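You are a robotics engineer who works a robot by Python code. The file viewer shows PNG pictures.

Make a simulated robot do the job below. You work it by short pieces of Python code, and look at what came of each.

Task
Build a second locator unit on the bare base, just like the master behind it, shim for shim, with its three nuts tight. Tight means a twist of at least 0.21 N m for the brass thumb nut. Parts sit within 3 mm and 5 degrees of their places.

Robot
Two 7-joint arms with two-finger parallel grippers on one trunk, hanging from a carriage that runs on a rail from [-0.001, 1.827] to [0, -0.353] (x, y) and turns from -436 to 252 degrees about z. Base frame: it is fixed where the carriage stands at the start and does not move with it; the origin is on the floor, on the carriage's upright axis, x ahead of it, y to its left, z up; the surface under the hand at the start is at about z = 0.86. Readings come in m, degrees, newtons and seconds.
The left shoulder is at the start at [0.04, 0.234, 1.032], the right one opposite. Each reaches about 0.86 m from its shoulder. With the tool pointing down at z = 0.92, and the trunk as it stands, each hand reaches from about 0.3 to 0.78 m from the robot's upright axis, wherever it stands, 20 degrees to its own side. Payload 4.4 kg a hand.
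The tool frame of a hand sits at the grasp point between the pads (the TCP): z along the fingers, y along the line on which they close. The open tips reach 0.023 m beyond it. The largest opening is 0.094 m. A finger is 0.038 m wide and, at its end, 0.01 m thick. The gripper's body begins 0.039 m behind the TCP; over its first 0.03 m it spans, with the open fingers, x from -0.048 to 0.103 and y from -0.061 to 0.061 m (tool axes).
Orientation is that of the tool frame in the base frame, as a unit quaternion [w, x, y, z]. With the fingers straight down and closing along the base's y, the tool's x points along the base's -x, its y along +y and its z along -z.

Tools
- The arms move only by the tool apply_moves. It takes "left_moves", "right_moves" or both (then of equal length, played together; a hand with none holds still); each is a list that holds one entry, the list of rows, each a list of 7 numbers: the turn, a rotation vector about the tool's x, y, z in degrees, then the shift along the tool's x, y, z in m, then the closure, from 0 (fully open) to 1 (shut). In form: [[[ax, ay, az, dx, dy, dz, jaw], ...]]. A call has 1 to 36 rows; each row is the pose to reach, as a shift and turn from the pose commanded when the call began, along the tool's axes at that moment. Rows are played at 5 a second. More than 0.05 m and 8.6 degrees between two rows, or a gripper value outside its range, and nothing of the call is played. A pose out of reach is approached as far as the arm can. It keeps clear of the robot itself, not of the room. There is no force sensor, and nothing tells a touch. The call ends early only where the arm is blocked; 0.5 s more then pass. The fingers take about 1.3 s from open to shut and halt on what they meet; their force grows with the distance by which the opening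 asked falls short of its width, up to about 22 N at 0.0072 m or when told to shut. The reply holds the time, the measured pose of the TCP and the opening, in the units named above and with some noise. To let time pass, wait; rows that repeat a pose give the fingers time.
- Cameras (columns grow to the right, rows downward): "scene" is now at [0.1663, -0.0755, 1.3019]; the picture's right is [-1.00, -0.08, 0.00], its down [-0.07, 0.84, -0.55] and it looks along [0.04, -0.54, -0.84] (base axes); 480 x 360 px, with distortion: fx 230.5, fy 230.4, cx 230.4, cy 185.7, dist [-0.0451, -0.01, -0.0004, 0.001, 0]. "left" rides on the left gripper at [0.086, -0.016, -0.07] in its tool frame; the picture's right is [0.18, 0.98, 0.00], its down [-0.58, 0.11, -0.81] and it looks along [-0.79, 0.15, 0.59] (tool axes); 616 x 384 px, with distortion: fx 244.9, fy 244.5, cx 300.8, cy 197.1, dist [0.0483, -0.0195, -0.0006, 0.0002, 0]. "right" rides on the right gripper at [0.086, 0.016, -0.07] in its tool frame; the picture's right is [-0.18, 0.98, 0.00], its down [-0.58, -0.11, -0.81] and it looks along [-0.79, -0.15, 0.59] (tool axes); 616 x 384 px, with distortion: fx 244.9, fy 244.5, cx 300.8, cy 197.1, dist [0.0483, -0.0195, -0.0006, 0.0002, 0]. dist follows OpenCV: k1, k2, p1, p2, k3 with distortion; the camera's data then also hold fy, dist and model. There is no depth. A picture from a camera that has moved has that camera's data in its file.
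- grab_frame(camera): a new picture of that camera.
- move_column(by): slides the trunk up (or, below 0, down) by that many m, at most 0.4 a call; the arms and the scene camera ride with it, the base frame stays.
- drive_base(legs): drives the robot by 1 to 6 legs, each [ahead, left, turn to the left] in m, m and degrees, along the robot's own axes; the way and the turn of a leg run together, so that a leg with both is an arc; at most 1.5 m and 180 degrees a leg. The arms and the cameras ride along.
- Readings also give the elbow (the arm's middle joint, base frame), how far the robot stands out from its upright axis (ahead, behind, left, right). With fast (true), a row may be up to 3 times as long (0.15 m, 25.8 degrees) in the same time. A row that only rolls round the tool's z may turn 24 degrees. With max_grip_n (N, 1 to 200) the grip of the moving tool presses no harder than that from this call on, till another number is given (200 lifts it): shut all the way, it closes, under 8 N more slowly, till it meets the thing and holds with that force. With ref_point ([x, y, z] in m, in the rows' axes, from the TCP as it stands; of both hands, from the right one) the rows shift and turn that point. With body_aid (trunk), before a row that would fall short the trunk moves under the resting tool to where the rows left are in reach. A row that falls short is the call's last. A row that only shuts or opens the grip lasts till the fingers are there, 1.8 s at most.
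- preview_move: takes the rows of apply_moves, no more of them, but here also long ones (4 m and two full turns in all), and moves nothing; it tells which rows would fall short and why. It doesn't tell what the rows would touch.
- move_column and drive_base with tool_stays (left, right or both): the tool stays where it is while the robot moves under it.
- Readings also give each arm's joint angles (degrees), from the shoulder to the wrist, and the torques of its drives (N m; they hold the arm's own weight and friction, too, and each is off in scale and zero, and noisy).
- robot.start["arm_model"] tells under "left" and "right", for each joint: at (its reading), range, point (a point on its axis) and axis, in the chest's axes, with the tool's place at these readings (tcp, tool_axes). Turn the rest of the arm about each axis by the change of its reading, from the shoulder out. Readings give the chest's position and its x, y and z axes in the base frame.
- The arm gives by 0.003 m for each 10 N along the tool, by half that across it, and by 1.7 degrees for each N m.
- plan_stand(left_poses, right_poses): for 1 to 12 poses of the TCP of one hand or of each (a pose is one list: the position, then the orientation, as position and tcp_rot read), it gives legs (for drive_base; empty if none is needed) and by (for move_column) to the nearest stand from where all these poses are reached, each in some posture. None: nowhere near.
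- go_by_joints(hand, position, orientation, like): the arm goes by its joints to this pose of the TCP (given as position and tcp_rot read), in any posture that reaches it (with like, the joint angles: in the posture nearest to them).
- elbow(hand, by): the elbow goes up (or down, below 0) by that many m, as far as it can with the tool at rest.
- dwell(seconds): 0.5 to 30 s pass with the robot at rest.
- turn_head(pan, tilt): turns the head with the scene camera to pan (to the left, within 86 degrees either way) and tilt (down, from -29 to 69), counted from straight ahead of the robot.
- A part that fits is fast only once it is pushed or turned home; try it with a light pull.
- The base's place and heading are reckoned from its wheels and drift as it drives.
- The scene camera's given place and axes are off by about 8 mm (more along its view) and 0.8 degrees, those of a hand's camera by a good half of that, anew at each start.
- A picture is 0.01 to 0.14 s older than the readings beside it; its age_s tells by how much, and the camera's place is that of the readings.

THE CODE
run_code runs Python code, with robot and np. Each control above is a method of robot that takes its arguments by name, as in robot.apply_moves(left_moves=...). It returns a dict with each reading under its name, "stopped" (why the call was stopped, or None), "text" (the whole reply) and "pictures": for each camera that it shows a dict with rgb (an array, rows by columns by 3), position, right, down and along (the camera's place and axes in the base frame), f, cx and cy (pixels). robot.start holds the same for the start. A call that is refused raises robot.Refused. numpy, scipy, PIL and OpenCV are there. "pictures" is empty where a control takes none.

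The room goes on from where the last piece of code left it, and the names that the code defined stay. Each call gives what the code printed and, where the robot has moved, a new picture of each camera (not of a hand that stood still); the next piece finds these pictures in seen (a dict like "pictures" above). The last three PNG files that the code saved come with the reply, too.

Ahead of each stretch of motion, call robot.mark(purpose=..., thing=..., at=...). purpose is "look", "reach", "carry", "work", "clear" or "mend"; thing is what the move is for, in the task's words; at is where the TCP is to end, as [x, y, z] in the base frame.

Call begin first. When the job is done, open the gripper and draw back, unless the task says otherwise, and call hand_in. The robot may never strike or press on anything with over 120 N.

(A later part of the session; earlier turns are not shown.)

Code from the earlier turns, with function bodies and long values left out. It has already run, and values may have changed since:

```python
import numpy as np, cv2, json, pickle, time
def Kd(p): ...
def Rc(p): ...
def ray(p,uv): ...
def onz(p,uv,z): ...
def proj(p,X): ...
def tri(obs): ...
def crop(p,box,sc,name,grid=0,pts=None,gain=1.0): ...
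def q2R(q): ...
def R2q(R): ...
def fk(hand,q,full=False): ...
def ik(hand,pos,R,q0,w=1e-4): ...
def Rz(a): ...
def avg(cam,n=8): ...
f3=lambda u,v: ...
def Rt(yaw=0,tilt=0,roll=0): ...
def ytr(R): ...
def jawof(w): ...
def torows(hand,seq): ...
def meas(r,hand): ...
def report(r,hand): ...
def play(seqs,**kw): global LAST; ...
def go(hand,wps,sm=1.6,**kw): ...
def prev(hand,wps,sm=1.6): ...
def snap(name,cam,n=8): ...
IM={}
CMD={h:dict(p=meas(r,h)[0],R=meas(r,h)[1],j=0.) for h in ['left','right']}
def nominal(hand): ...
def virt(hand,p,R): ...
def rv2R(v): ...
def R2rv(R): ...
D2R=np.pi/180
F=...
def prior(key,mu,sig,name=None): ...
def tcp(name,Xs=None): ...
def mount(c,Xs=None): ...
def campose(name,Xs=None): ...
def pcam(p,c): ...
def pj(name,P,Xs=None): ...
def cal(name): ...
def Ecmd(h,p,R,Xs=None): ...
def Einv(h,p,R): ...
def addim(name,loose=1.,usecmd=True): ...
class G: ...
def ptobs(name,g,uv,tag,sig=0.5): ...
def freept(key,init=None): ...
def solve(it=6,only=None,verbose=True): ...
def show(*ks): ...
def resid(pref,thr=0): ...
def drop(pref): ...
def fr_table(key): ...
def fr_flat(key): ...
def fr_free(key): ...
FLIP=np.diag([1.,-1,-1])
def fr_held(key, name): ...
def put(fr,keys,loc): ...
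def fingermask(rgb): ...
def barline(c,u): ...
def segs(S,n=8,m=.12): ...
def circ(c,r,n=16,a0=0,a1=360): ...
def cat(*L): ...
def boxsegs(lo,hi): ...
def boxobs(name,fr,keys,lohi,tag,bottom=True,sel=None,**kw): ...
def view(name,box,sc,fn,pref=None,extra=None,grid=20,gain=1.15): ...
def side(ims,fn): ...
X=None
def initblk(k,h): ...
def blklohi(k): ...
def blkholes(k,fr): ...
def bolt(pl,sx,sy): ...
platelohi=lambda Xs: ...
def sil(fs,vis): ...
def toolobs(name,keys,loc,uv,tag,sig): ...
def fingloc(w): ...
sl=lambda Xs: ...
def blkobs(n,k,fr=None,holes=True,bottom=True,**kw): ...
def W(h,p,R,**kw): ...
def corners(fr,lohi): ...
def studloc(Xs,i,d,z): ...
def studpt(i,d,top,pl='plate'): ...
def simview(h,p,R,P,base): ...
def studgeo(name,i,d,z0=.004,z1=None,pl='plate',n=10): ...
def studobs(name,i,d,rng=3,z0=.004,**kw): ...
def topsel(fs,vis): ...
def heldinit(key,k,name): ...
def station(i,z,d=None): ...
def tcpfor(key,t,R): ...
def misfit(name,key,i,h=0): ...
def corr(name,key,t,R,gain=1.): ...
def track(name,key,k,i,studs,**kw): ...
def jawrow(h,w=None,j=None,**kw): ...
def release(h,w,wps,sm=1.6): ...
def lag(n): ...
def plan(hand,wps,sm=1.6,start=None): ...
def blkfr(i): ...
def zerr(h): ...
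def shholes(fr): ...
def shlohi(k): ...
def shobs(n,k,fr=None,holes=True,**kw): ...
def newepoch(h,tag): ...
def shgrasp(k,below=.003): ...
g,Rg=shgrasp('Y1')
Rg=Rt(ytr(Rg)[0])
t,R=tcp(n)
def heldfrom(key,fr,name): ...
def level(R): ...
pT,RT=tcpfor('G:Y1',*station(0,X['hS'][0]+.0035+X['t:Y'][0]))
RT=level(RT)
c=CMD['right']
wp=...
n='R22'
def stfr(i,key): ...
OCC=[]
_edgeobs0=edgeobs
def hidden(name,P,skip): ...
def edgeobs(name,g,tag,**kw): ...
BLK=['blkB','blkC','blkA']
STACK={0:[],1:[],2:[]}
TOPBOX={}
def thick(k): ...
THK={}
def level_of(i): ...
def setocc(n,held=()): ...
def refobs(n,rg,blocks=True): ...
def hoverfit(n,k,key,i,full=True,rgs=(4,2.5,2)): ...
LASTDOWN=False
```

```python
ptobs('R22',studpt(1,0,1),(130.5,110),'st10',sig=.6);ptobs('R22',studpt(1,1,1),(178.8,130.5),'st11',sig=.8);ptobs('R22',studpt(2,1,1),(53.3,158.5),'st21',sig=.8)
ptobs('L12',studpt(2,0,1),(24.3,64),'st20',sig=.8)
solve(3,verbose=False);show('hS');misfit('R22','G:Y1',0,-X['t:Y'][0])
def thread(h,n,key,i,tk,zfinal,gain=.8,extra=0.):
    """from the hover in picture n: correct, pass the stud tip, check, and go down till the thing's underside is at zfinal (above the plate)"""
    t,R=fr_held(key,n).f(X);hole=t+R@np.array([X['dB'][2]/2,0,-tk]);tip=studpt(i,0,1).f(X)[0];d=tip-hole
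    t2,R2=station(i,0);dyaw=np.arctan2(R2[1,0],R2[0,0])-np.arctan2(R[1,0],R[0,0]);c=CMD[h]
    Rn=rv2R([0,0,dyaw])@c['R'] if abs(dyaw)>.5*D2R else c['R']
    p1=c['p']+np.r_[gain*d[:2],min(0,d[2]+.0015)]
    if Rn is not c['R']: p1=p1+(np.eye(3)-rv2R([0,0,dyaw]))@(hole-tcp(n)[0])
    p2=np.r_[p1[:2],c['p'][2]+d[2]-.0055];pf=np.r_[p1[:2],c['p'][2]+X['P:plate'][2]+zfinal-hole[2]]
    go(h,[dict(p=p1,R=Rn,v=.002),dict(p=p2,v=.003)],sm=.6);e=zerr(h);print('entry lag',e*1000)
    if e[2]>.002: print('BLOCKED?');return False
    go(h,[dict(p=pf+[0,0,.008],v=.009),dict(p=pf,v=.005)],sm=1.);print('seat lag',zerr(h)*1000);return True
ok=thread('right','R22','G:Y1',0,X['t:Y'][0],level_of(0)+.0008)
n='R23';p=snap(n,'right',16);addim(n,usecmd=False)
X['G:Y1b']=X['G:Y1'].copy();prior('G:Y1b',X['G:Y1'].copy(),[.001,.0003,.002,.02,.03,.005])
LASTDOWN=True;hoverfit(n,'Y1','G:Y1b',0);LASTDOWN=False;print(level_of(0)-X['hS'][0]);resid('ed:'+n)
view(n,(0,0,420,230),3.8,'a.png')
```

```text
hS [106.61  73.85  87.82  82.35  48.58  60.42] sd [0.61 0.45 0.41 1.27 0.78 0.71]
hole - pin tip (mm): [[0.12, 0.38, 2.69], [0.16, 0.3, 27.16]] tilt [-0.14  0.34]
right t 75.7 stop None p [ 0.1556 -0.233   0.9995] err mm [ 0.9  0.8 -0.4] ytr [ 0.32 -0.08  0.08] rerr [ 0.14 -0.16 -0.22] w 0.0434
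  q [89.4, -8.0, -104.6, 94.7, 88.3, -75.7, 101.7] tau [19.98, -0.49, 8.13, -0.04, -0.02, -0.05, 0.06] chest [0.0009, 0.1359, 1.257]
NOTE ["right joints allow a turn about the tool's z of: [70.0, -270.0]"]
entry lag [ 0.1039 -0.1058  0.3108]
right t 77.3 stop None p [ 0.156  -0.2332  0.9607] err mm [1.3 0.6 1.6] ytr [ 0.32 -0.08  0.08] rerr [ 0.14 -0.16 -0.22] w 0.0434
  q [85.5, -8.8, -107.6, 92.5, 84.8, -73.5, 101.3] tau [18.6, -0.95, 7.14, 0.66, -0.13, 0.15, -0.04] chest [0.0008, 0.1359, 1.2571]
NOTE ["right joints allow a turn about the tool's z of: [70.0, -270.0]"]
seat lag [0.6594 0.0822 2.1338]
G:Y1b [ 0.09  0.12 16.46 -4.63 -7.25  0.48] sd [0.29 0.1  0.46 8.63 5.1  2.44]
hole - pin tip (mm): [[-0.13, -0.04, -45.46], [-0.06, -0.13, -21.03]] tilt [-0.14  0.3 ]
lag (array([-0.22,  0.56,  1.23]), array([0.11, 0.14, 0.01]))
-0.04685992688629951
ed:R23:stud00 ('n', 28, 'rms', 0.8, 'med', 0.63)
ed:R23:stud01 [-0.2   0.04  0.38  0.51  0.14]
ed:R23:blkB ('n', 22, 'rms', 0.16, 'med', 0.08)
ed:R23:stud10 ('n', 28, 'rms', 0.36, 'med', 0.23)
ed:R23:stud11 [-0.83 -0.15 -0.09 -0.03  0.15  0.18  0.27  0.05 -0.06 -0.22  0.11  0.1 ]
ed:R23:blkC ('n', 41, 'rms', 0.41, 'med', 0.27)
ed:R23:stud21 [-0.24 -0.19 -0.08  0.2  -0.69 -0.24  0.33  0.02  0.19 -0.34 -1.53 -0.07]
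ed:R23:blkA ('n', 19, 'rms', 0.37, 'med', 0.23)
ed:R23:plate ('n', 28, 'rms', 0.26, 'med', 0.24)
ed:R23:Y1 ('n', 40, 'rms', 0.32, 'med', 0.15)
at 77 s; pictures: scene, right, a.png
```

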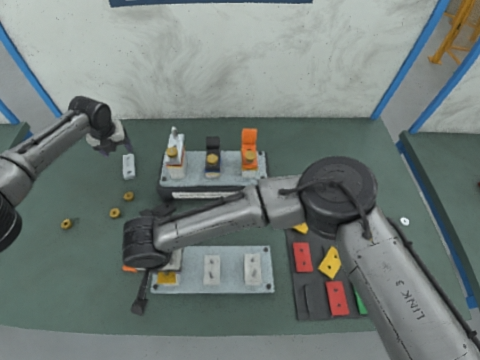

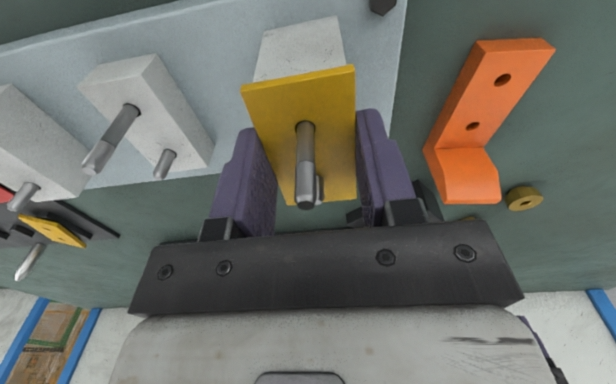

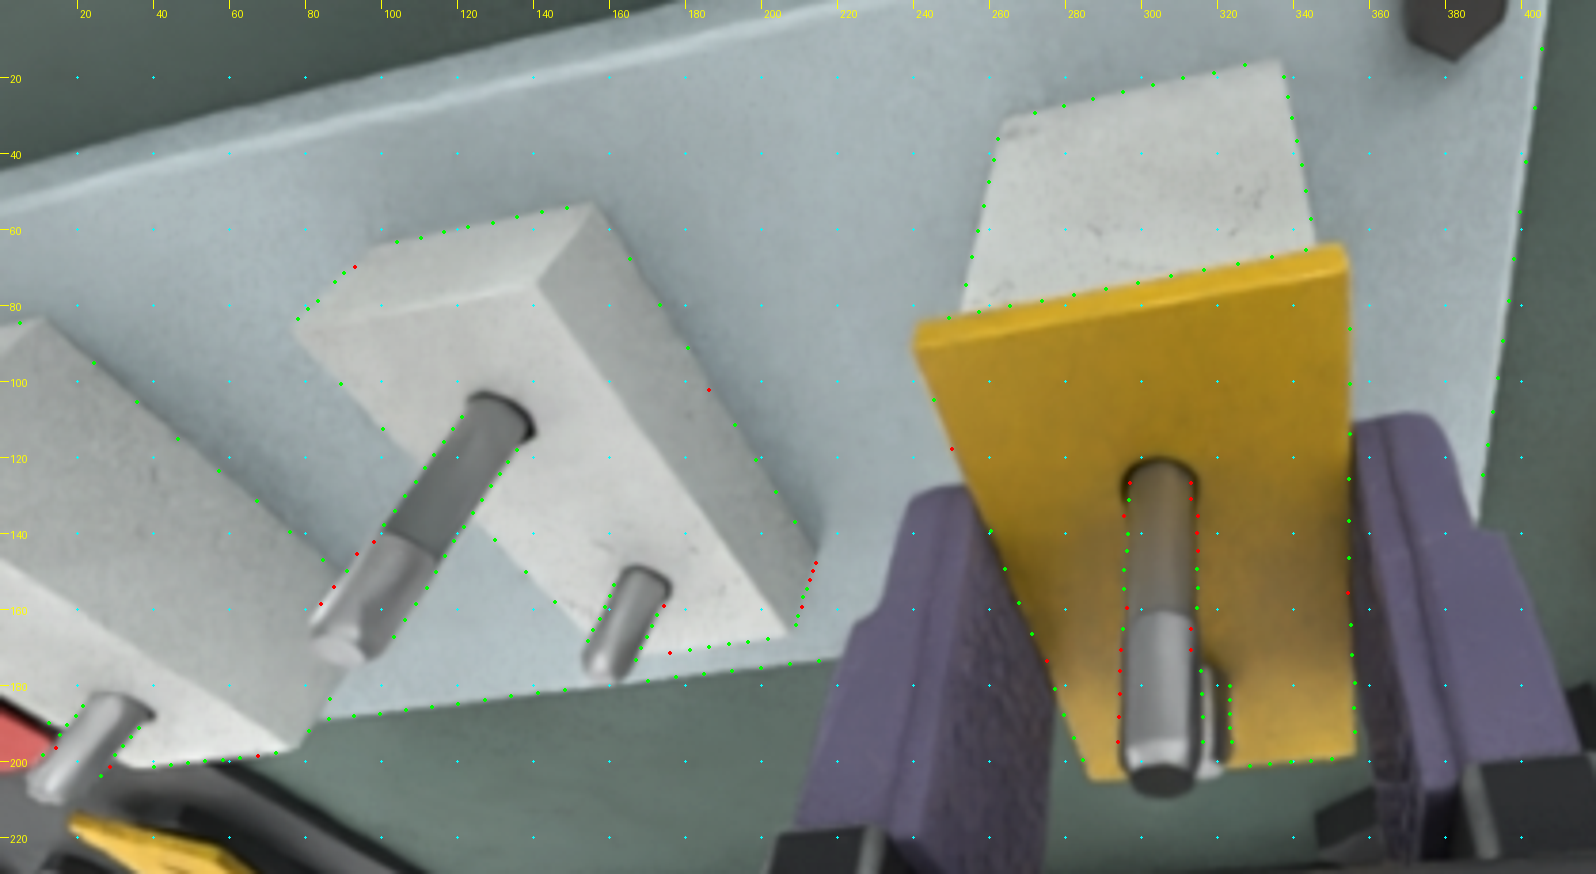

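```python
drop('ed:R23:stud00')
STACK[0].append('Y1');c=CMD['right']
robot.mark(purpose="clear",thing="yellow shim",at=(c['p']+[0,0,.06]).tolist())
r=release('right',.056,[dict(p=c['p']+[0,0,.058],v=.03)])
g,Rg=shgrasp('Rb',.0025);Rg=level(Rg)
robot.mark(purpose="reach",thing="red shim",at=g.tolist())
r=go('right',[dict(p=[.10,-.238,1.03],v=.04),dict(p=[-.13,-.262,1.01],v=.045),W('right',g+[0,0,.04],Rg),W('right',g+[0,0,.01],Rg,v=.02),W('right',g,Rg,v=.01)],sm=1.4)
def graspfit(n,k,others=()):
    p=snap(n,'right',16);addim(n)
    for rg in [4,2]:
        setocc(n)
        for k_ in [k]+list(others): shobs(n,k_,rng=rg)
        OCC.clear();solve(3,verbose=False,only=None if rg==2 else ['T:'+n])
    resid('ed:'+n);print(lag(n));t,R=tcp(n);print('in tool',R.T@(X['P:'+k][:3]-t)*1000,np.degrees(R2rv(R.T@fr_free('P:'+k).f(X)[1]@FLIP)))
graspfit('R24','Rb',['Y2','Y3'])
for k in ['Y2','Y3']: print(k,X['P:'+k][:3],np.round(np.degrees(X['P:'+k][3:]),1))
```

```text
right t 79.3 stop None p [ 0.1564 -0.2325  1.0185] err mm [1.7 1.3 1.4] ytr [ 0.32 -0.08  0.08] rerr [ 0.14 -0.16 -0.22] w 0.0564
  q [91.3, -7.8, -102.8, 95.4, 90.2, -77.0, 101.7] tau [19.32, 0.33, 7.27, 0.43, -0.07, 0.02, -0.02] chest [0.0, 0.1362, 1.2525]
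NOTE ["right joints allow a turn about the tool's z of: [70.0, -270.0]"]
right t 82.3 stop None p [-0.1998 -0.2719  0.8947] err mm [ 0.3 -1.2 -0.1] ytr [-0.24 -0.32  0.  ] rerr [0.04 0.09 0.11] w 0.0564
  q [82.9, 43.0, -117.3, 116.2, 69.7, -64.2, 78.2] tau [18.22, 0.31, 6.25, 2.74, -0.1, 0.04, 0.02] chest [-0.0004, 0.1354, 1.2596]
NOTE ["right joints allow a turn about the tool's z of: [100.0, -260.0]"]
ed:R24:Rb ('n', 48, 'rms', 0.24, 'med', 0.2)
ed:R24:Rbh ('n', 24, 'rms', 0.39, 'med', 0.16)
ed:R24:Y2 ('n', 48, 'rms', 0.18, 'med', 0.11)
ed:R24:Y2h ('n', 24, 'rms', 0.25, 'med', 0.18)
ed:R24:Y3 [-0.09 -0.22  0.06  0.16  0.17  0.17  0.18  0.18  0.88  1.06  0.61]
(array([-0.02, -0.68, -0.54]), array([ 0.14, -0.01, -0.29]))
in tool [ 0.8645 -0.1652 19.1033] [ 0.0248 -0.2634 -0.245 ]
Y2 [-0.2784 -0.2539  0.878 ] [49.3  0.2  0.5]
Y3 [-0.2182 -0.383   0.8758] [63.6 -4.2 -9.1]
at 82 s; pictures: scene, right
```

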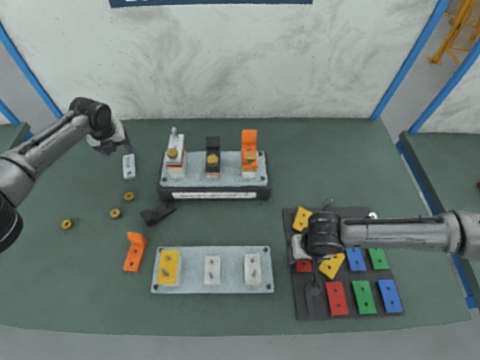

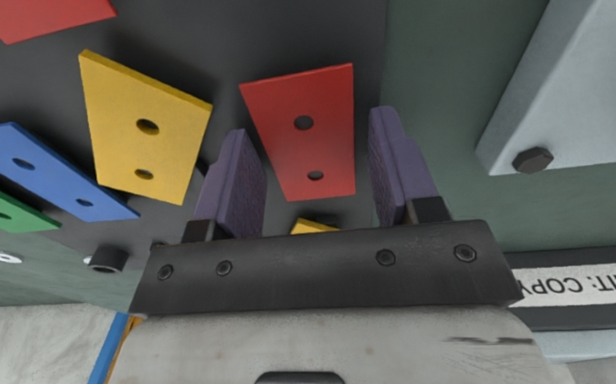

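```python
def carry_shim(k,n_grasp,i,n_hover,thing):
    key='G:'+k;r=jawrow('right',j=1.)
    assert 0.040<r['right_gripper_width']<0.046
    heldfrom(key,fr_free('P:'+k),n_grasp)
    pT,RT=tcpfor(key,*station(i,X['hS'][i]+.0035+thick(k)));RT=level(RT);c=CMD['right']
    zt=X['P:plate'][2]+max(X['hS'][j] for j in range(i,3))+.023+.02
    wp=[dict(p=c['p']+[0,0,.03],v=.02),dict(p=[-.125,c['p'][1]*.3-.232*.7,max(zt-.01,1.005)],R=RT,v=.04)]
    if i<2: wp.append(dict(p=[pT[0]-.045,-.232,zt],v=.045))
    wp+=[W('right',np.r_[pT[:2],max(pT[2]+.02,zt-.012)],RT,v=.03),W('right',pT,RT,v=.012)]
    robot.mark(purpose="carry",thing=thing,at=(pT-[0,0,X['hS'][i]+.0035-level_of(i)]).tolist())
    go('right',wp);snap(n_hover,'right',16);addim(n_hover);hoverfit(n_hover,k,key,i);resid('ed:'+n_hover,.6)
    view(n_hover,(130,0,480,230),4,'a.png',extra=[studpt(i,0,1).f(X)[0]])
carry_shim('Rb','R24',0,'R25','red shim')
```

```text
right t 83.6 stop None p [-0.1997 -0.2719  0.8948] err mm [ 0.4 -1.2  0. ] ytr [-0.24 -0.32  0.  ] rerr [0.04 0.09 0.11] w 0.0431
  q [82.9, 43.0, -117.3, 116.2, 69.7, -64.2, 78.2] tau [18.28, 0.51, 5.96, 2.67, 0.04, 0.04, 0.04] chest [-0.0004, 0.1354, 1.2596]
NOTE ["right joints allow a turn about the tool's z of: [100.0, -260.0]"]
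right t 87.1 stop None p [ 0.1554 -0.2345  1.0093] err mm [ 0.7 -0.5  0.6] ytr [ 0.32  0.08 -0.08] rerr [-0.07 -0.26 -0.36] w 0.0431
  q [87.4, -7.6, -102.8, 94.5, 86.3, -77.8, 101.4] tau [19.51, -1.23, 7.98, 0.43, -0.09, 0.18, 0.01] chest [-0.0001, 0.135, 1.2651]
NOTE ["right joints allow a turn about the tool's z of: [70.0, -270.0]"]
G:Rb [ 1.07  0.17 18.86  1.63 -6.92 -0.34] sd [0.29 0.09 0.43 6.69 3.86 2.17]
hole - pin tip (mm): [[-0.13, -0.79, 4.27], [0.01, -0.88, 28.83]] tilt [0.06 0.46]
lag (array([-0.14, -0.56,  0.41]), array([-0.06, -0.  ,  0.25]))
at 87 s; pictures: scene, right, a.png
```

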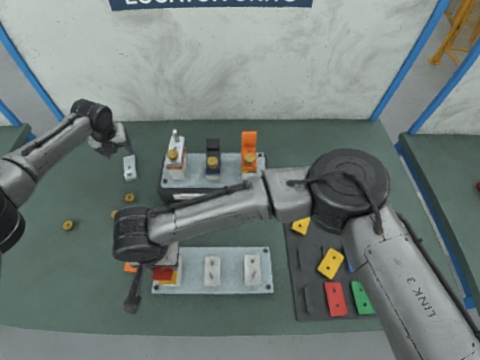

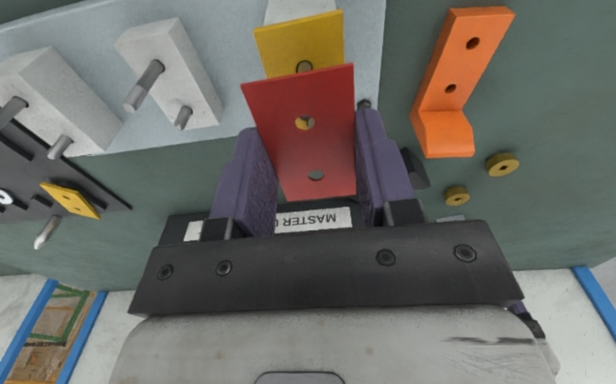

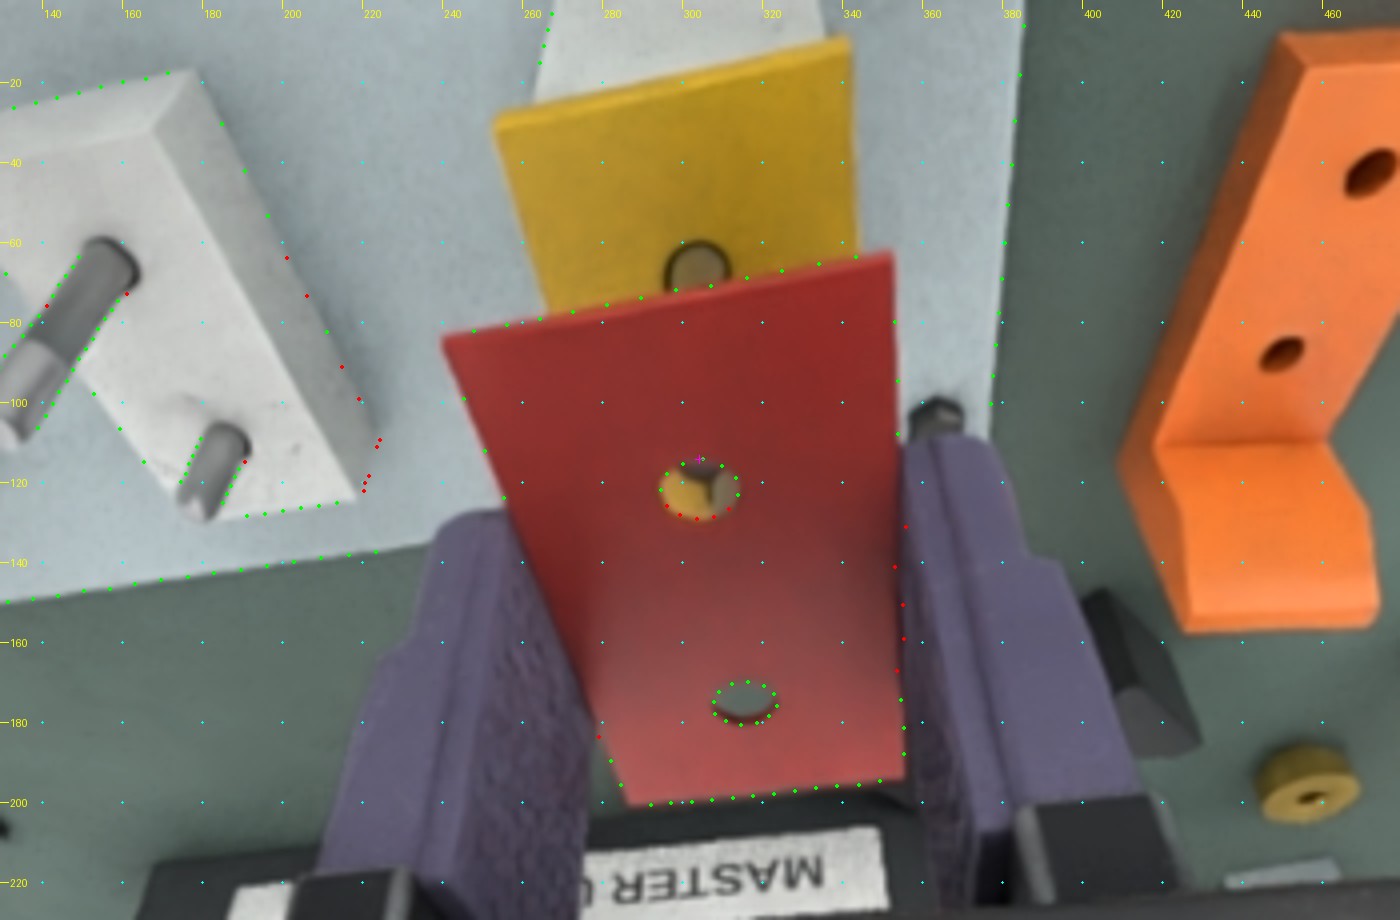

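```python
def seat_shim(k,n_hover,i,n_down):
    key='G:'+k;below=.023-X[key][2]-thick(k);zf=level_of(i)+(max(below-.0007,.0008) if STACK[i] else .0005)
    ok=thread('right',n_hover,key,i,thick(k),zf)
    snap(n_down,'right',12);addim(n_down,usecmd=False);k2=key+'b'
    X[k2]=X[key].copy();prior(k2,X[key].copy(),[.001,.0003,.002,.02,.03,.005])
    global LASTDOWN
    LASTDOWN=True;hoverfit(n_down,k,k2,i,full=False);LASTDOWN=False;print('seat would read',(level_of(i)-X['hS'][i])*1000)
    drop('ed:'+n_down);return ok
seat_shim('Rb','R25',0,'R26')
```

```text
right t 88.4 stop None p [ 0.1556 -0.2325  0.9988] err mm [ 0.8  0.9 -0.1] ytr [ 0.32 -0.    0.  ] rerr [ 0.02 -0.18 -0.36] w 0.0431
  q [86.4, -7.8, -103.6, 94.2, 85.4, -77.2, 101.5] tau [19.97, -0.96, 7.96, 0.88, -0.16, 0.12, 0.07] chest [-0.0001, 0.1352, 1.2648]
NOTE ["right joints allow a turn about the tool's z of: [70.0, -270.0]"]
entry lag [ 0.6317  0.5585 -0.4975]
right t 89.8 stop None p [ 0.155  -0.2322  0.9672] err mm [0.2 1.2 2.7] ytr [ 0.32 -0.    0.  ] rerr [ 0.02 -0.18 -0.36] w 0.0431
  q [83.5, -8.3, -105.9, 92.4, 82.7, -75.4, 101.1] tau [16.86, -1.58, 5.55, 0.12, -0.39, 0.28, -0.1] chest [-0.0002, 0.1351, 1.2651]
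NOTE ["right joints allow a turn about the tool's z of: [70.0, -270.0]"]
seat lag [-0.3981  1.1327  3.4421]
G:Rbb [ 1.45  0.14 18.77 -5.02 -6.35 -0.79] sd [0.19 0.08 0.25 7.52 3.97 2.43]
hole - pin tip (mm): [[0.19, 1.45, -37.36], [0.39, 1.36, -12.86]] tilt [-0.34  0.38]
lag (array([0.12, 0.79, 2.84]), array([-0.01, -0.02,  0.32]))
seat would read -42.7648510850175
at 90 s; pictures: scene, right
```

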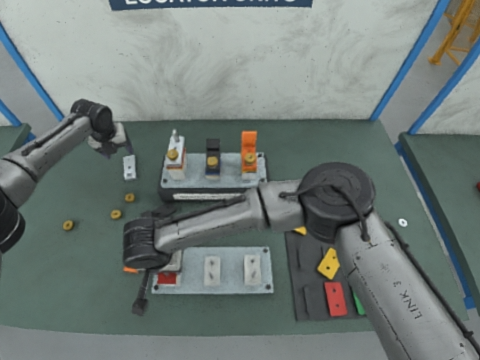

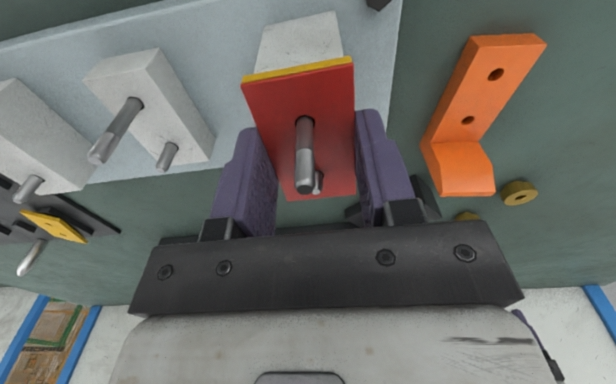

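```python
side([crop(IM['R23'],(230,50,380,220),5,None,grid=10,gain=1.3),crop(IM['R26'],(230,50,380,220),5,None,grid=10,gain=1.3)],'a.png')
```

```text
at 90 s; pictures: a.png
```

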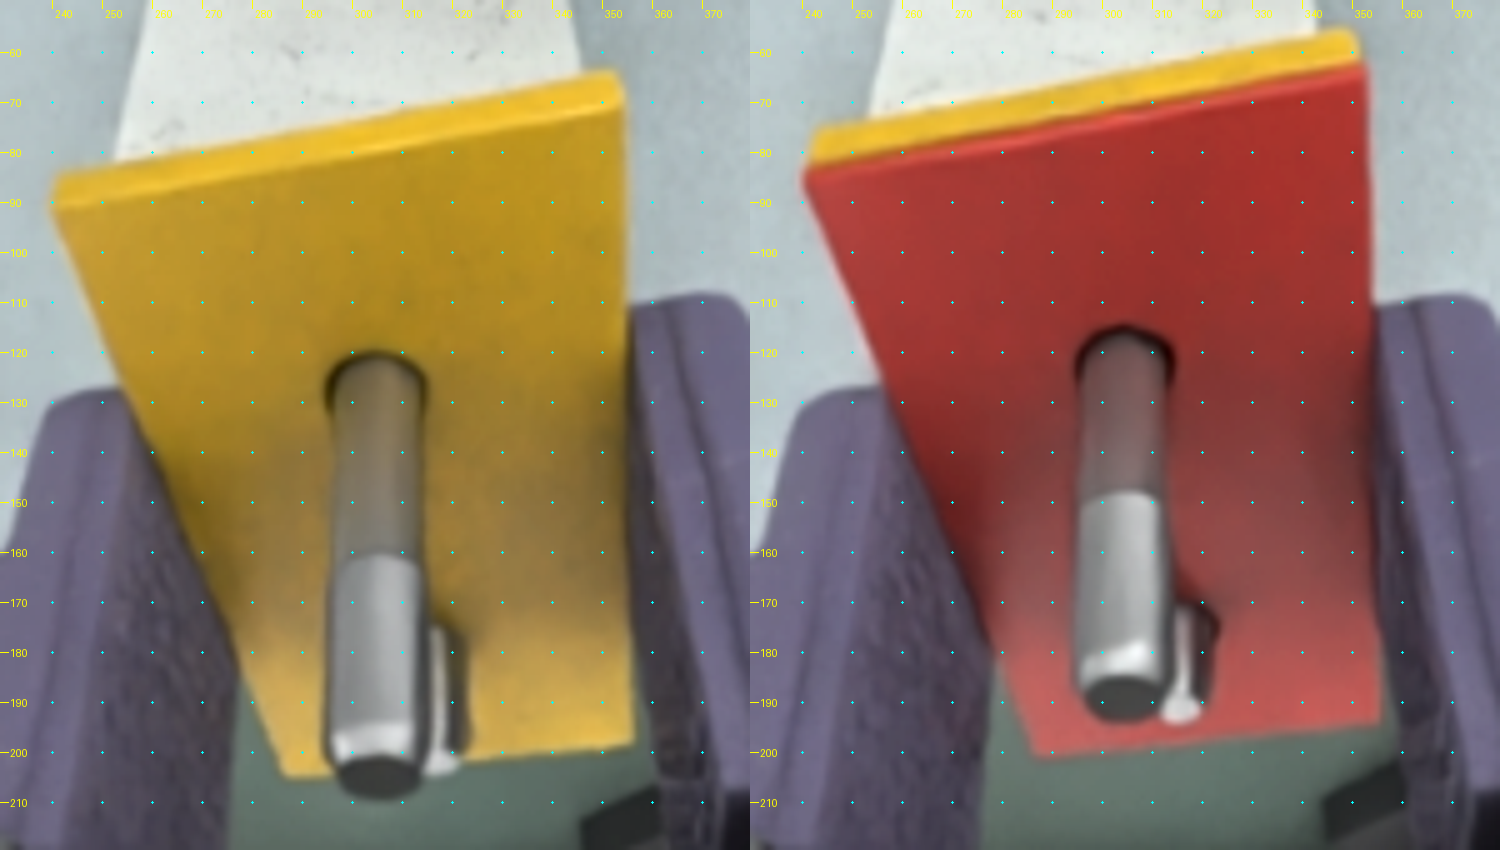

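```python
def leave_and_reach(kprev,i,thing_prev,k,thing,n,others=(),below=.0025,via=None,wopen=.056):
    STACK[i].append(kprev);c=CMD['right']
    ztip=X['P:plate'][2]+X['hS'][i]+.023+.010;up=np.r_[c['p'][:2],ztip]
    robot.mark(purpose="clear",thing=thing_prev,at=up.tolist())
    release('right',wopen,[dict(p=up,v=.03)])
    g,Rg=shgrasp(k,below)
    if k not in('Y3',): Rg=level(Rg)
    zt=max(ztip,X['P:plate'][2]+X['hS'][2]+.023+.02);wp=[]
    if i<2: wp.append(dict(p=[up[0]-.05,-.235,zt+.004],v=.04))
    wp+=[dict(p=[-.13,.5*(g[1]-.235),zt-.003],R=Rt(ytr(Rg)[0]*.4),v=.045),W('right',g-Rg[:,2]*.04,Rg),W('right',g-Rg[:,2]*.01,Rg,v=.02),W('right',g,Rg,v=.01)]
    robot.mark(purpose="reach",thing=thing,at=g.tolist())
    go('right',wp,sm=1.4);graspfit(n,k,others)
leave_and_reach('Rb',0,'red shim','Rf','red shim','R27',['Y2'],below=.003)
```

```text
right t 91.8 stop None p [ 0.1543 -0.2327  1.019 ] err mm [-0.5  0.7  0.8] ytr [-0.   -0.   -0.32] rerr [-0.31 -0.18 -0.04] w 0.0561
  q [88.6, -7.3, -101.9, 95.4, 87.4, -78.3, 102.0] tau [19.1, -1.05, 7.84, 0.57, 0.0, -0.01, -0.05] chest [0.0008, 0.1355, 1.262]
NOTE ["right joints allow a turn about the tool's z of: [70.0, -270.0]"]
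right t 95.3 stop None p [-0.2717 -0.1623  0.8943] err mm [ 0.4 -0.2 -0.6] ytr [-0.   -0.   -0.32] rerr [-0.33 -0.19  0.15] w 0.0561
  q [79.7, 60.6, -123.1, 133.4, 54.7, -64.6, 81.3] tau [12.63, 1.94, 4.68, 3.97, -0.12, 0.04, 0.01] chest [-0.0012, 0.1351, 1.2658]
NOTE ["right joints allow a turn about the tool's z of: [100.0, -260.0]"]
ed:R27:Rf ('n', 48, 'rms', 0.26, 'med', 0.15)
ed:R27:Rfh ('n', 24, 'rms', 0.38, 'med', 0.3)
ed:R27:Y2 ('n', 19, 'rms', 0.11, 'med', 0.1)
(array([-0.1 ,  0.21, -0.06]), array([-0.03, -0.15, -0.22]))
in tool [-0.2425  0.2274 18.9994] [ 0.1039 -0.0477 -0.1247]
at 95 s; pictures: scene, right
```

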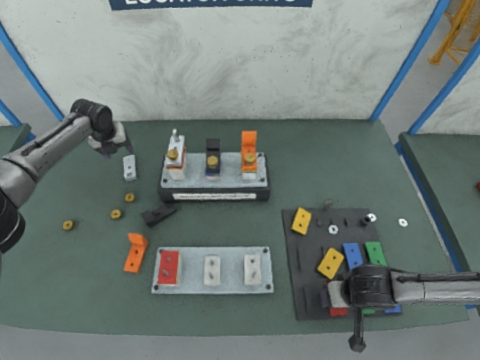

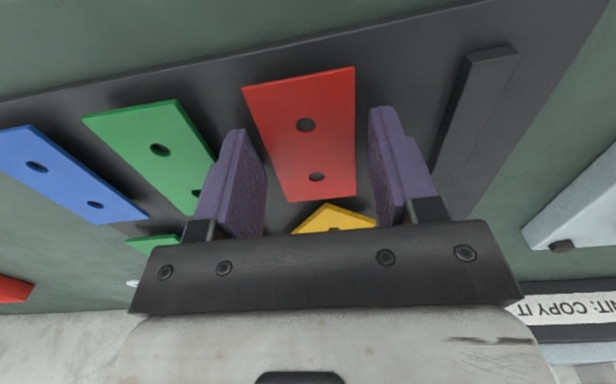

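```python
carry_shim('Rf','R27',1,'R28','red shim')
```

```text
right t 96.4 stop None p [-0.2717 -0.1622  0.8942] err mm [ 0.4 -0.1 -0.7] ytr [-0.   -0.   -0.32] rerr [-0.33 -0.19  0.15] w 0.0431
  q [79.7, 60.7, -123.1, 133.4, 54.7, -64.6, 81.3] tau [12.9, 2.06, 4.8, 3.91, -0.06, 0.1, 0.05] chest [-0.0012, 0.1352, 1.2657]
NOTE ["right joints allow a turn about the tool's z of: [100.0, -260.0]"]
right t 99.7 stop None p [ 0.0502 -0.2325  0.9764] err mm [ 0.4 -0.1  0.8] ytr [-0. -0.  0.] rerr [-0.03 -0.2   0.02] w 0.0431
  q [83.2, 8.1, -104.7, 109.6, 78.3, -77.7, 102.4] tau [19.73, -0.56, 7.41, 1.57, -0.14, 0.14, -0.08] chest [-0.0011, 0.1352, 1.2661]
NOTE ["right joints allow a turn about the tool's z of: [70.0, -270.0]"]
G:Rf [-0.08  0.13 18.74  4.24 -1.04 -1.11] sd [0.29 0.09 0.42 6.5  3.79 2.26]
hole - pin tip (mm): [[0.17, 0.75, 3.65], [0.19, 0.66, 28.87]] tilt [ 0.32 -0.03]
lag (array([ 0.05,  0.45, -0.08]), array([ 0.08,  0.07, -0.06]))
ed:R28:Rfh ('n', 24, 'rms', 0.66, 'med', 0.36)
at 100 s; pictures: scene, right, a.png
```

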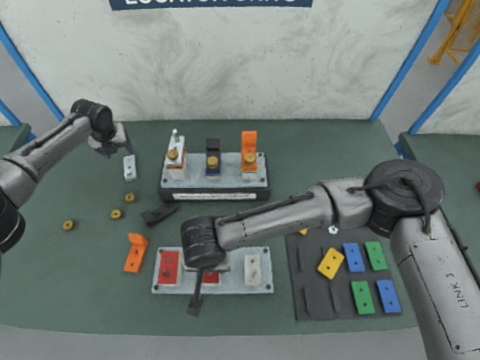

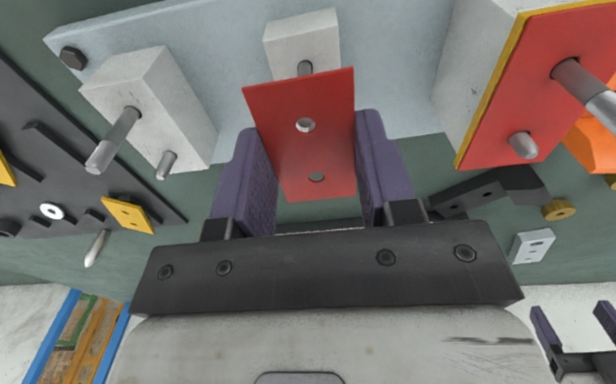

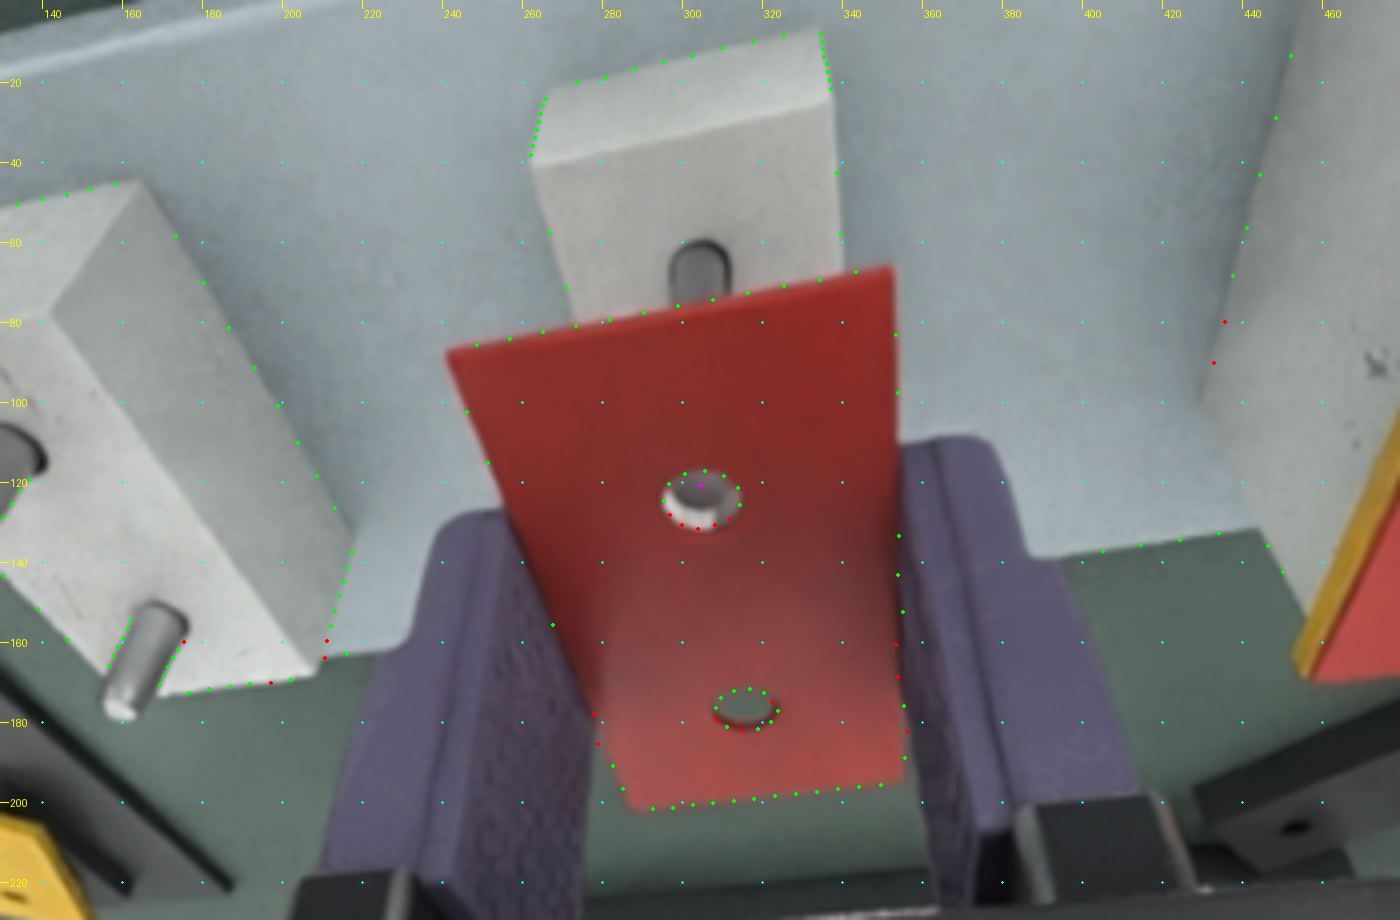

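```python
ZOFF=.0014
def seat_shim(k,n_hover,i,n_down,gain=.7):
    key='G:'+k;below=.023-X[key][2]-thick(k);zf=level_of(i)+ZOFF+(max(below-.0005,.0005) if STACK[i] else 0.)
    ok=thread('right',n_hover,key,i,thick(k),zf,gain=gain)
    snap(n_down,'right',12);addim(n_down,usecmd=False);k2=key+'b'
    X[k2]=X[key].copy();prior(k2,X[key].copy(),[.001,.0003,.002,.02,.03,.005])
    global LASTDOWN
    LASTDOWN=True;hoverfit(n_down,k,k2,i,full=False);LASTDOWN=False;print('seat would read',(level_of(i)+ZOFF-X['hS'][i])*1000)
    drop('ed:'+n_down);return ok
seat_shim('Rf','R28',1,'R29',gain=.6)
```

```text
right t 100.8 stop None p [ 0.0494 -0.2329  0.9664] err mm [-0.3 -0.  -0.1] ytr [-0. -0.  0.] rerr [-0.03 -0.2   0.02] w 0.0431
  q [82.3, 8.1, -105.3, 108.9, 77.4, -77.1, 102.2] tau [19.85, -1.48, 7.32, 2.49, -0.12, -0.04, -0.01] chest [-0.0012, 0.1352, 1.2661]
NOTE ["right joints allow a turn about the tool's z of: [70.0, -270.0]"]
entry lag [-0.6695  0.1127  0.2295]
right t 102.4 stop None p [ 0.0504 -0.233   0.9253] err mm [ 0.7 -0.1  1. ] ytr [0.   0.08 0.08] rerr [ 0.05 -0.28  0.02] w 0.0431
  q [79.1, 7.2, -108.6, 105.9, 73.6, -74.2, 101.7] tau [18.29, -0.82, 6.3, 1.75, -0.22, 0.27, -0.01] chest [-0.0012, 0.1352, 1.2659]
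NOTE ["right joints allow a turn about the tool's z of: [90.0, -270.0]"]
seat lag [0.2338 0.1143 1.    ]
G:Rfb [-0.09  0.11 18.77  4.3   0.4  -1.45] sd [0.2  0.07 0.25 7.93 4.18 2.27]
hole - pin tip (mm): [[0.29, 0.11, -47.03], [0.31, 0.01, -21.78]] tilt [0.31 0.02]
lag (array([0.26, 0.48, 0.59]), array([-0.05,  0.05, -0.07]))
seat would read -47.660517277022365
at 102 s; pictures: scene, right
```

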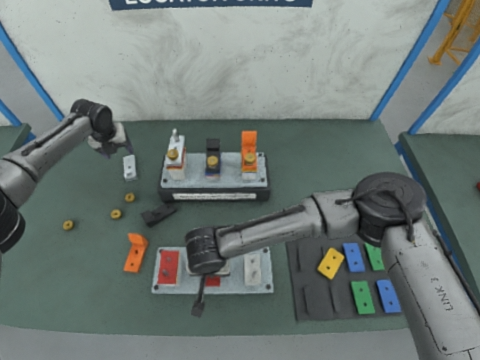

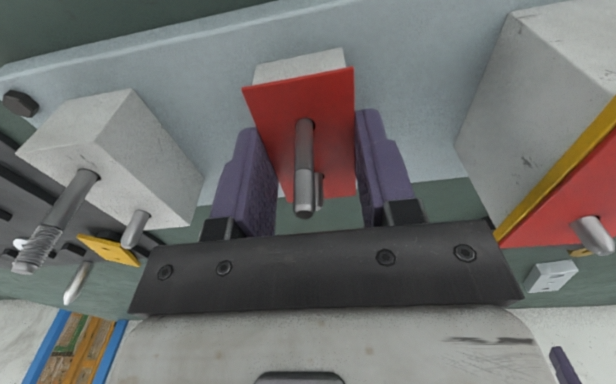

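```python
side([crop(IM['R27'],(400,20,560,230),4,None,grid=10,gain=1.8),crop(IM['R24'],(40,20,260,260),4,None,grid=10,gain=1.6)],'a.png')
side([crop(IM['R28'],(0,100,200,280),4.5,None,grid=10,gain=1.6),crop(IM['L17'],(0,150,170,290),4.5,None,grid=10,gain=1.6)],'b.png')
```

```text
at 102 s; pictures: a.png, b.png
```

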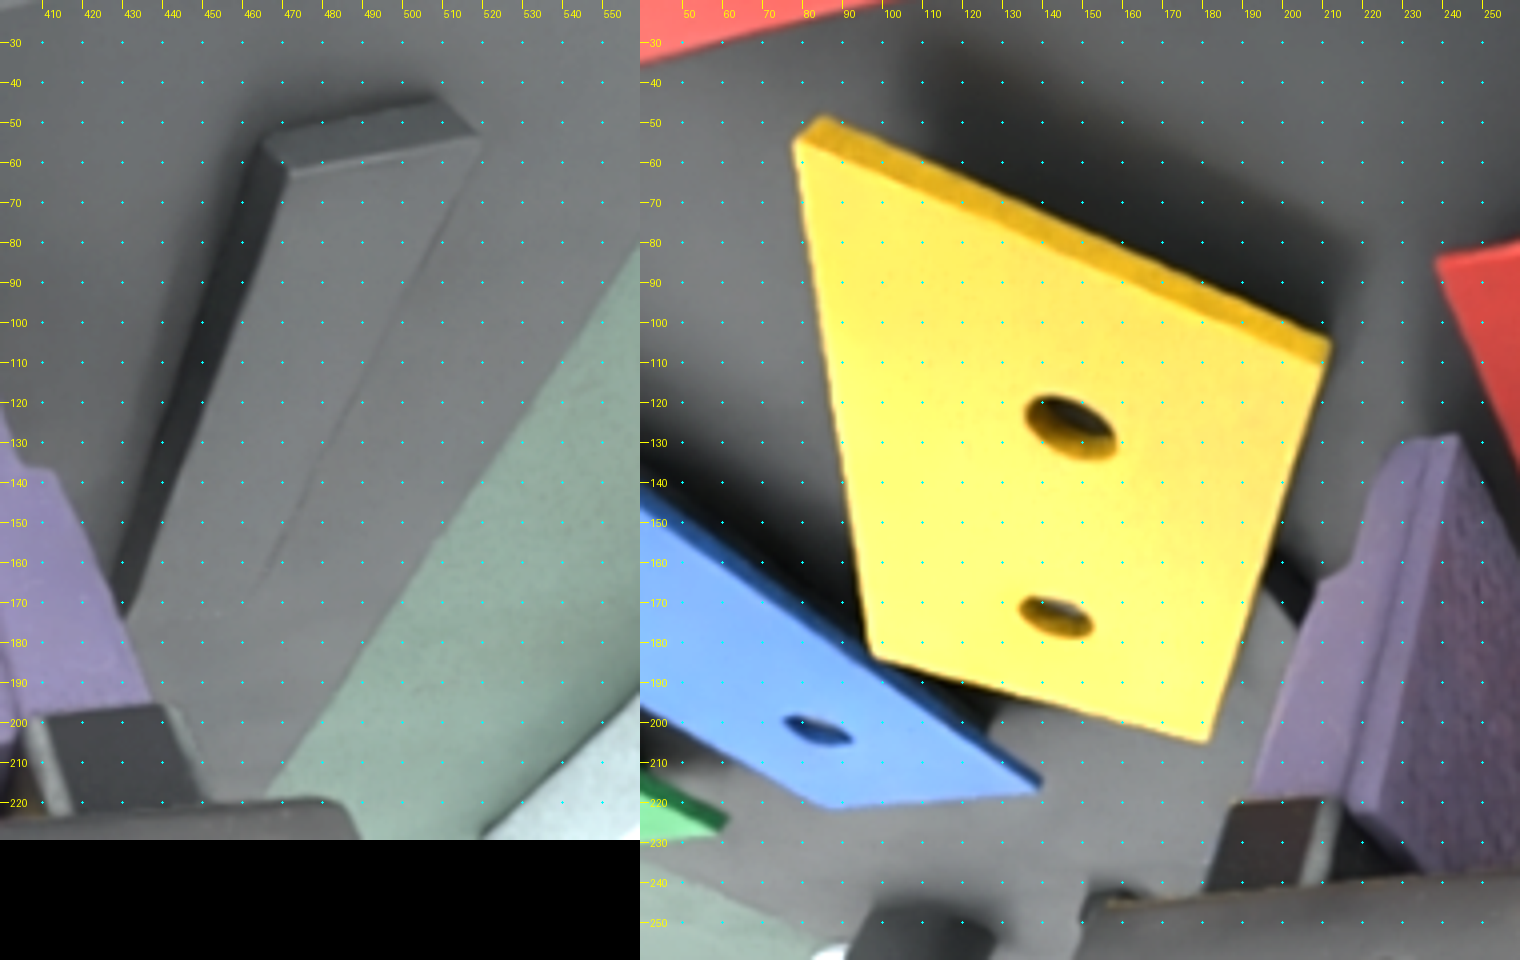

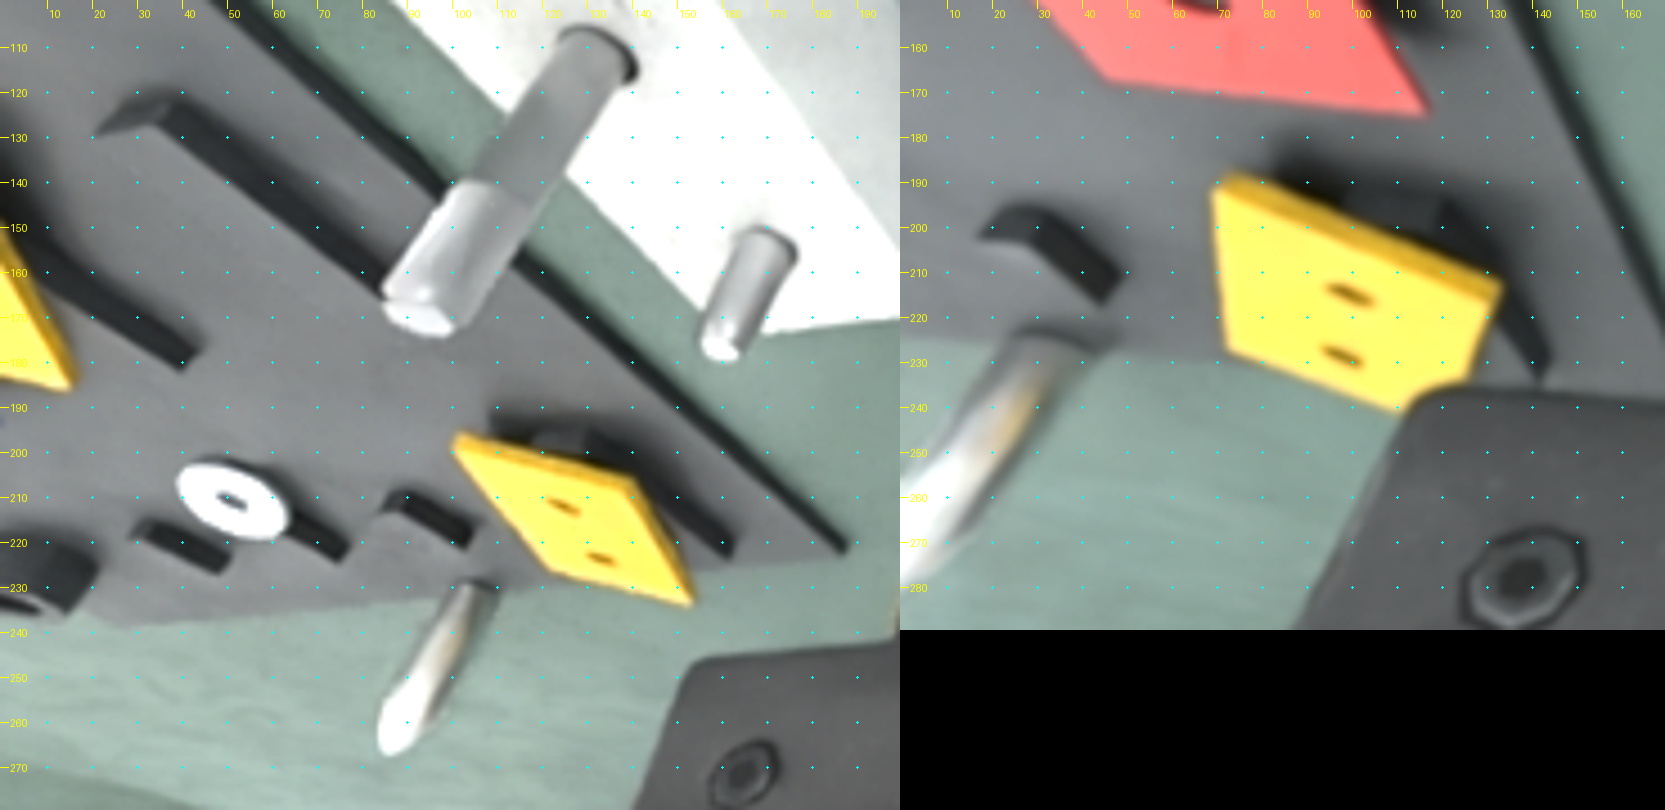

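```python
zr=X['zrib'][0];c27=cal('R27')
top=onz(c27,[(471.5,63),(519.5,53.5),(430.5,175),(463,170)],zr);print(zr,top)
for uv,P_ in [((465,55),top[0]),((508,43.5),top[1])]:
    zs=np.linspace(.855,.872,171);d=[np.linalg.norm(onz(c27,[uv],z)[:2]-P_[:2]) for z in zs];print('tray z',zs[np.argmin(d)],min(d))
c28=cal('R28');print('Y3 rib',onz(c28,[(129.5,198),(161.5,223.5)],zr),onz(cal('L17'),[(118.5,200.5),(141.5,234.5)],zr))
for k in ['Y2','Y3']: print(k,corners(fr_free('P:'+k),shlohi(k))[0::2])
```

```text
0.8746262050402677 [[-0.2081 -0.1301  0.8746]
 [-0.193  -0.1298  0.8746]
 [-0.208  -0.192   0.8746]
 [-0.1919 -0.1909  0.8746]]
tray z 0.8686 4.5558328442348405e-05
tray z 0.8666 0.00013639870712038206
Y3 rib [[-0.1859 -0.3439  0.8746]
 [-0.1876 -0.4058  0.8746]] [[-0.1888 -0.345   0.8746]
 [-0.1894 -0.4047  0.8746]]
Y2 [[-0.2879 -0.2983  0.8739]
 [-0.321  -0.2699  0.8741]
 [-0.236  -0.2378  0.8734]
 [-0.269  -0.2094  0.8736]]
Y3 [[-0.2159 -0.4284  0.8723]
 [-0.2543 -0.409   0.8654]
 [-0.1808 -0.357   0.8782]
 [-0.2192 -0.3376  0.8712]]
at 102 s; pictures: none, as the robot has not moved
```

```python
leave_and_reach('Rf',1,'red shim','Y2','yellow shim','R30',['Bb','Gb'],below=-.0003,wopen=.055)
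```

```text
right t 104.3 stop None p [ 0.0505 -0.2318  0.9857] err mm [0.8 1.1 0.2] ytr [-0.    0.08 -0.08] rerr [-0.11 -0.28  0.02] w 0.055
  q [83.8, 8.4, -103.6, 110.2, 79.1, -78.6, 102.6] tau [19.66, -0.99, 7.38, 1.54, -0.05, 0.0, -0.02] chest [-0.0011, 0.1352, 1.2658]
NOTE ["right joints allow a turn about the tool's z of: [70.0, -270.0]"]
right t 107.3 stop None p [-0.2785 -0.254   0.8976] err mm [ 0.7 -0.5  0.4] ytr [-40.56  -0.21  -0.1 ] rerr [-0.24  0.08 -0.18] w 0.055
  q [78.3, 57.1, -112.3, 119.3, 67.3, -65.8, 107.8] tau [15.79, 1.75, 6.4, 3.27, -0.14, 0.07, 0.06] chest [0.0005, 0.136, 1.2601]
NOTE ["right joints allow a turn about the tool's z of: [70.0, -290.0]"]
ed:R30:Y2 ('n', 48, 'rms', 0.2, 'med', 0.14)
ed:R30:Y2h ('n', 24, 'rms', 0.26, 'med', 0.14)
ed:R30:Bb [-0.8  -0.23 -0.15 -1.   -1.12 -0.81 -1.25 -1.26 -1.14 -1.4 ]
ed:R30:Bbh [-0.33 -0.2  -0.2  -0.3  -0.43 -0.33 -0.04  0.16 -0.1  -0.55 -0.7  -0.56]
ed:R30:Gb [ 1.   -0.04 -0.82 -1.53  0.43  0.04  0.01 -0.13 -0.26]
(array([-0.11,  0.18, -0.55]), array([ 0.1 , -0.18, -0.02]))
in tool [-0.2308  0.0885 18.5952] [ 0.3124 -0.4116 -0.011 ]
at 107 s; pictures: scene, right
```

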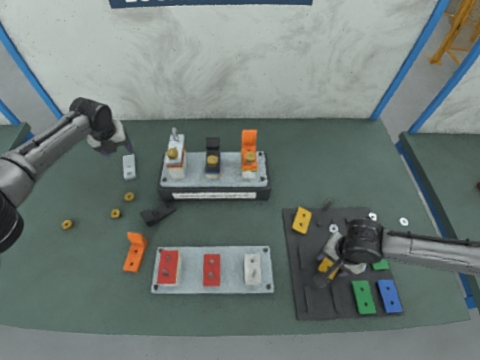

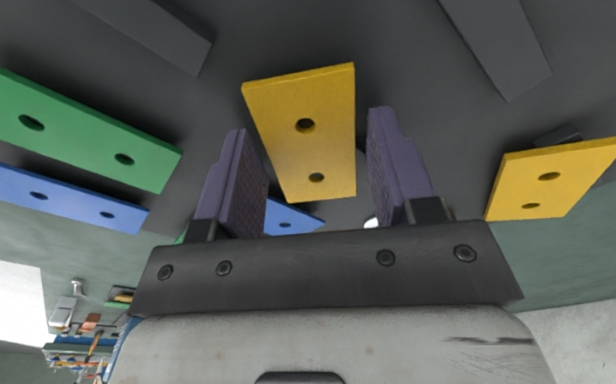

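```python
drop('ed:R30:Bb');drop('ed:R30:Gb')
n='R30'
for rg in [3,2]:
    setocc(n);shobs(n,'Y3',rng=rg);shobs(n,'Gf',rng=rg);shobs(n,'Bf',rng=rg);OCC.clear();solve(2,verbose=False)
resid('ed:R30')
carry_shim('Y2','R30',1,'R31','yellow shim')
```

```text
ed:R30:Y2 ('n', 48, 'rms', 0.19, 'med', 0.13)
ed:R30:Y2h ('n', 24, 'rms', 0.23, 'med', 0.12)
ed:R30:Y3 ('n', 32, 'rms', 0.21, 'med', 0.13)
ed:R30:Y3h ('n', 24, 'rms', 0.26, 'med', 0.19)
ed:R30:Gf ('n', 33, 'rms', 0.41, 'med', 0.15)
ed:R30:Gfh ('n', 24, 'rms', 0.4, 'med', 0.31)
ed:R30:Bf ('n', 35, 'rms', 0.16, 'med', 0.12)
ed:R30:Bfh ('n', 24, 'rms', 0.23, 'med', 0.13)
right t 108.7 stop None p [-0.2785 -0.2539  0.8976] err mm [ 0.7 -0.4  0.4] ytr [-40.56  -0.21  -0.1 ] rerr [-0.24  0.08 -0.18] w 0.0437
  q [78.3, 57.1, -112.3, 119.3, 67.4, -65.9, 107.8] tau [16.0, 1.92, 6.22, 2.86, 0.01, 0.04, -0.09] chest [0.0004, 0.136, 1.2601]
NOTE ["right joints allow a turn about the tool's z of: [70.0, -290.0]"]
right t 112.1 stop None p [ 0.0504 -0.231   0.9786] err mm [ 0.7  1.6 -0.1] ytr [-0.   -0.   -0.16] rerr [-0.22 -0.17 -0.  ] w 0.0437
  q [84.7, 8.4, -103.7, 110.5, 79.8, -78.3, 102.7] tau [20.1, -1.05, 7.85, 1.75, 0.02, 0.0, 0.02] chest [-0.0002, 0.1348, 1.2532]
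NOTE ["right joints allow a turn about the tool's z of: [70.0, -270.0]"]
G:Y2 [-0.58  0.06 18.94  2.87 -7.19  0.34] sd [0.26 0.09 0.38 6.91 3.79 2.22]
hole - pin tip (mm): [[0.22, 0.02, 2.48], [0.2, -0.07, 27.97]] tilt [0.1  0.39]
lag (array([ 0.17,  0.39, -0.41]), array([ 0.02, -0.06, -0.03]))
at 112 s; pictures: scene, right, a.png
```

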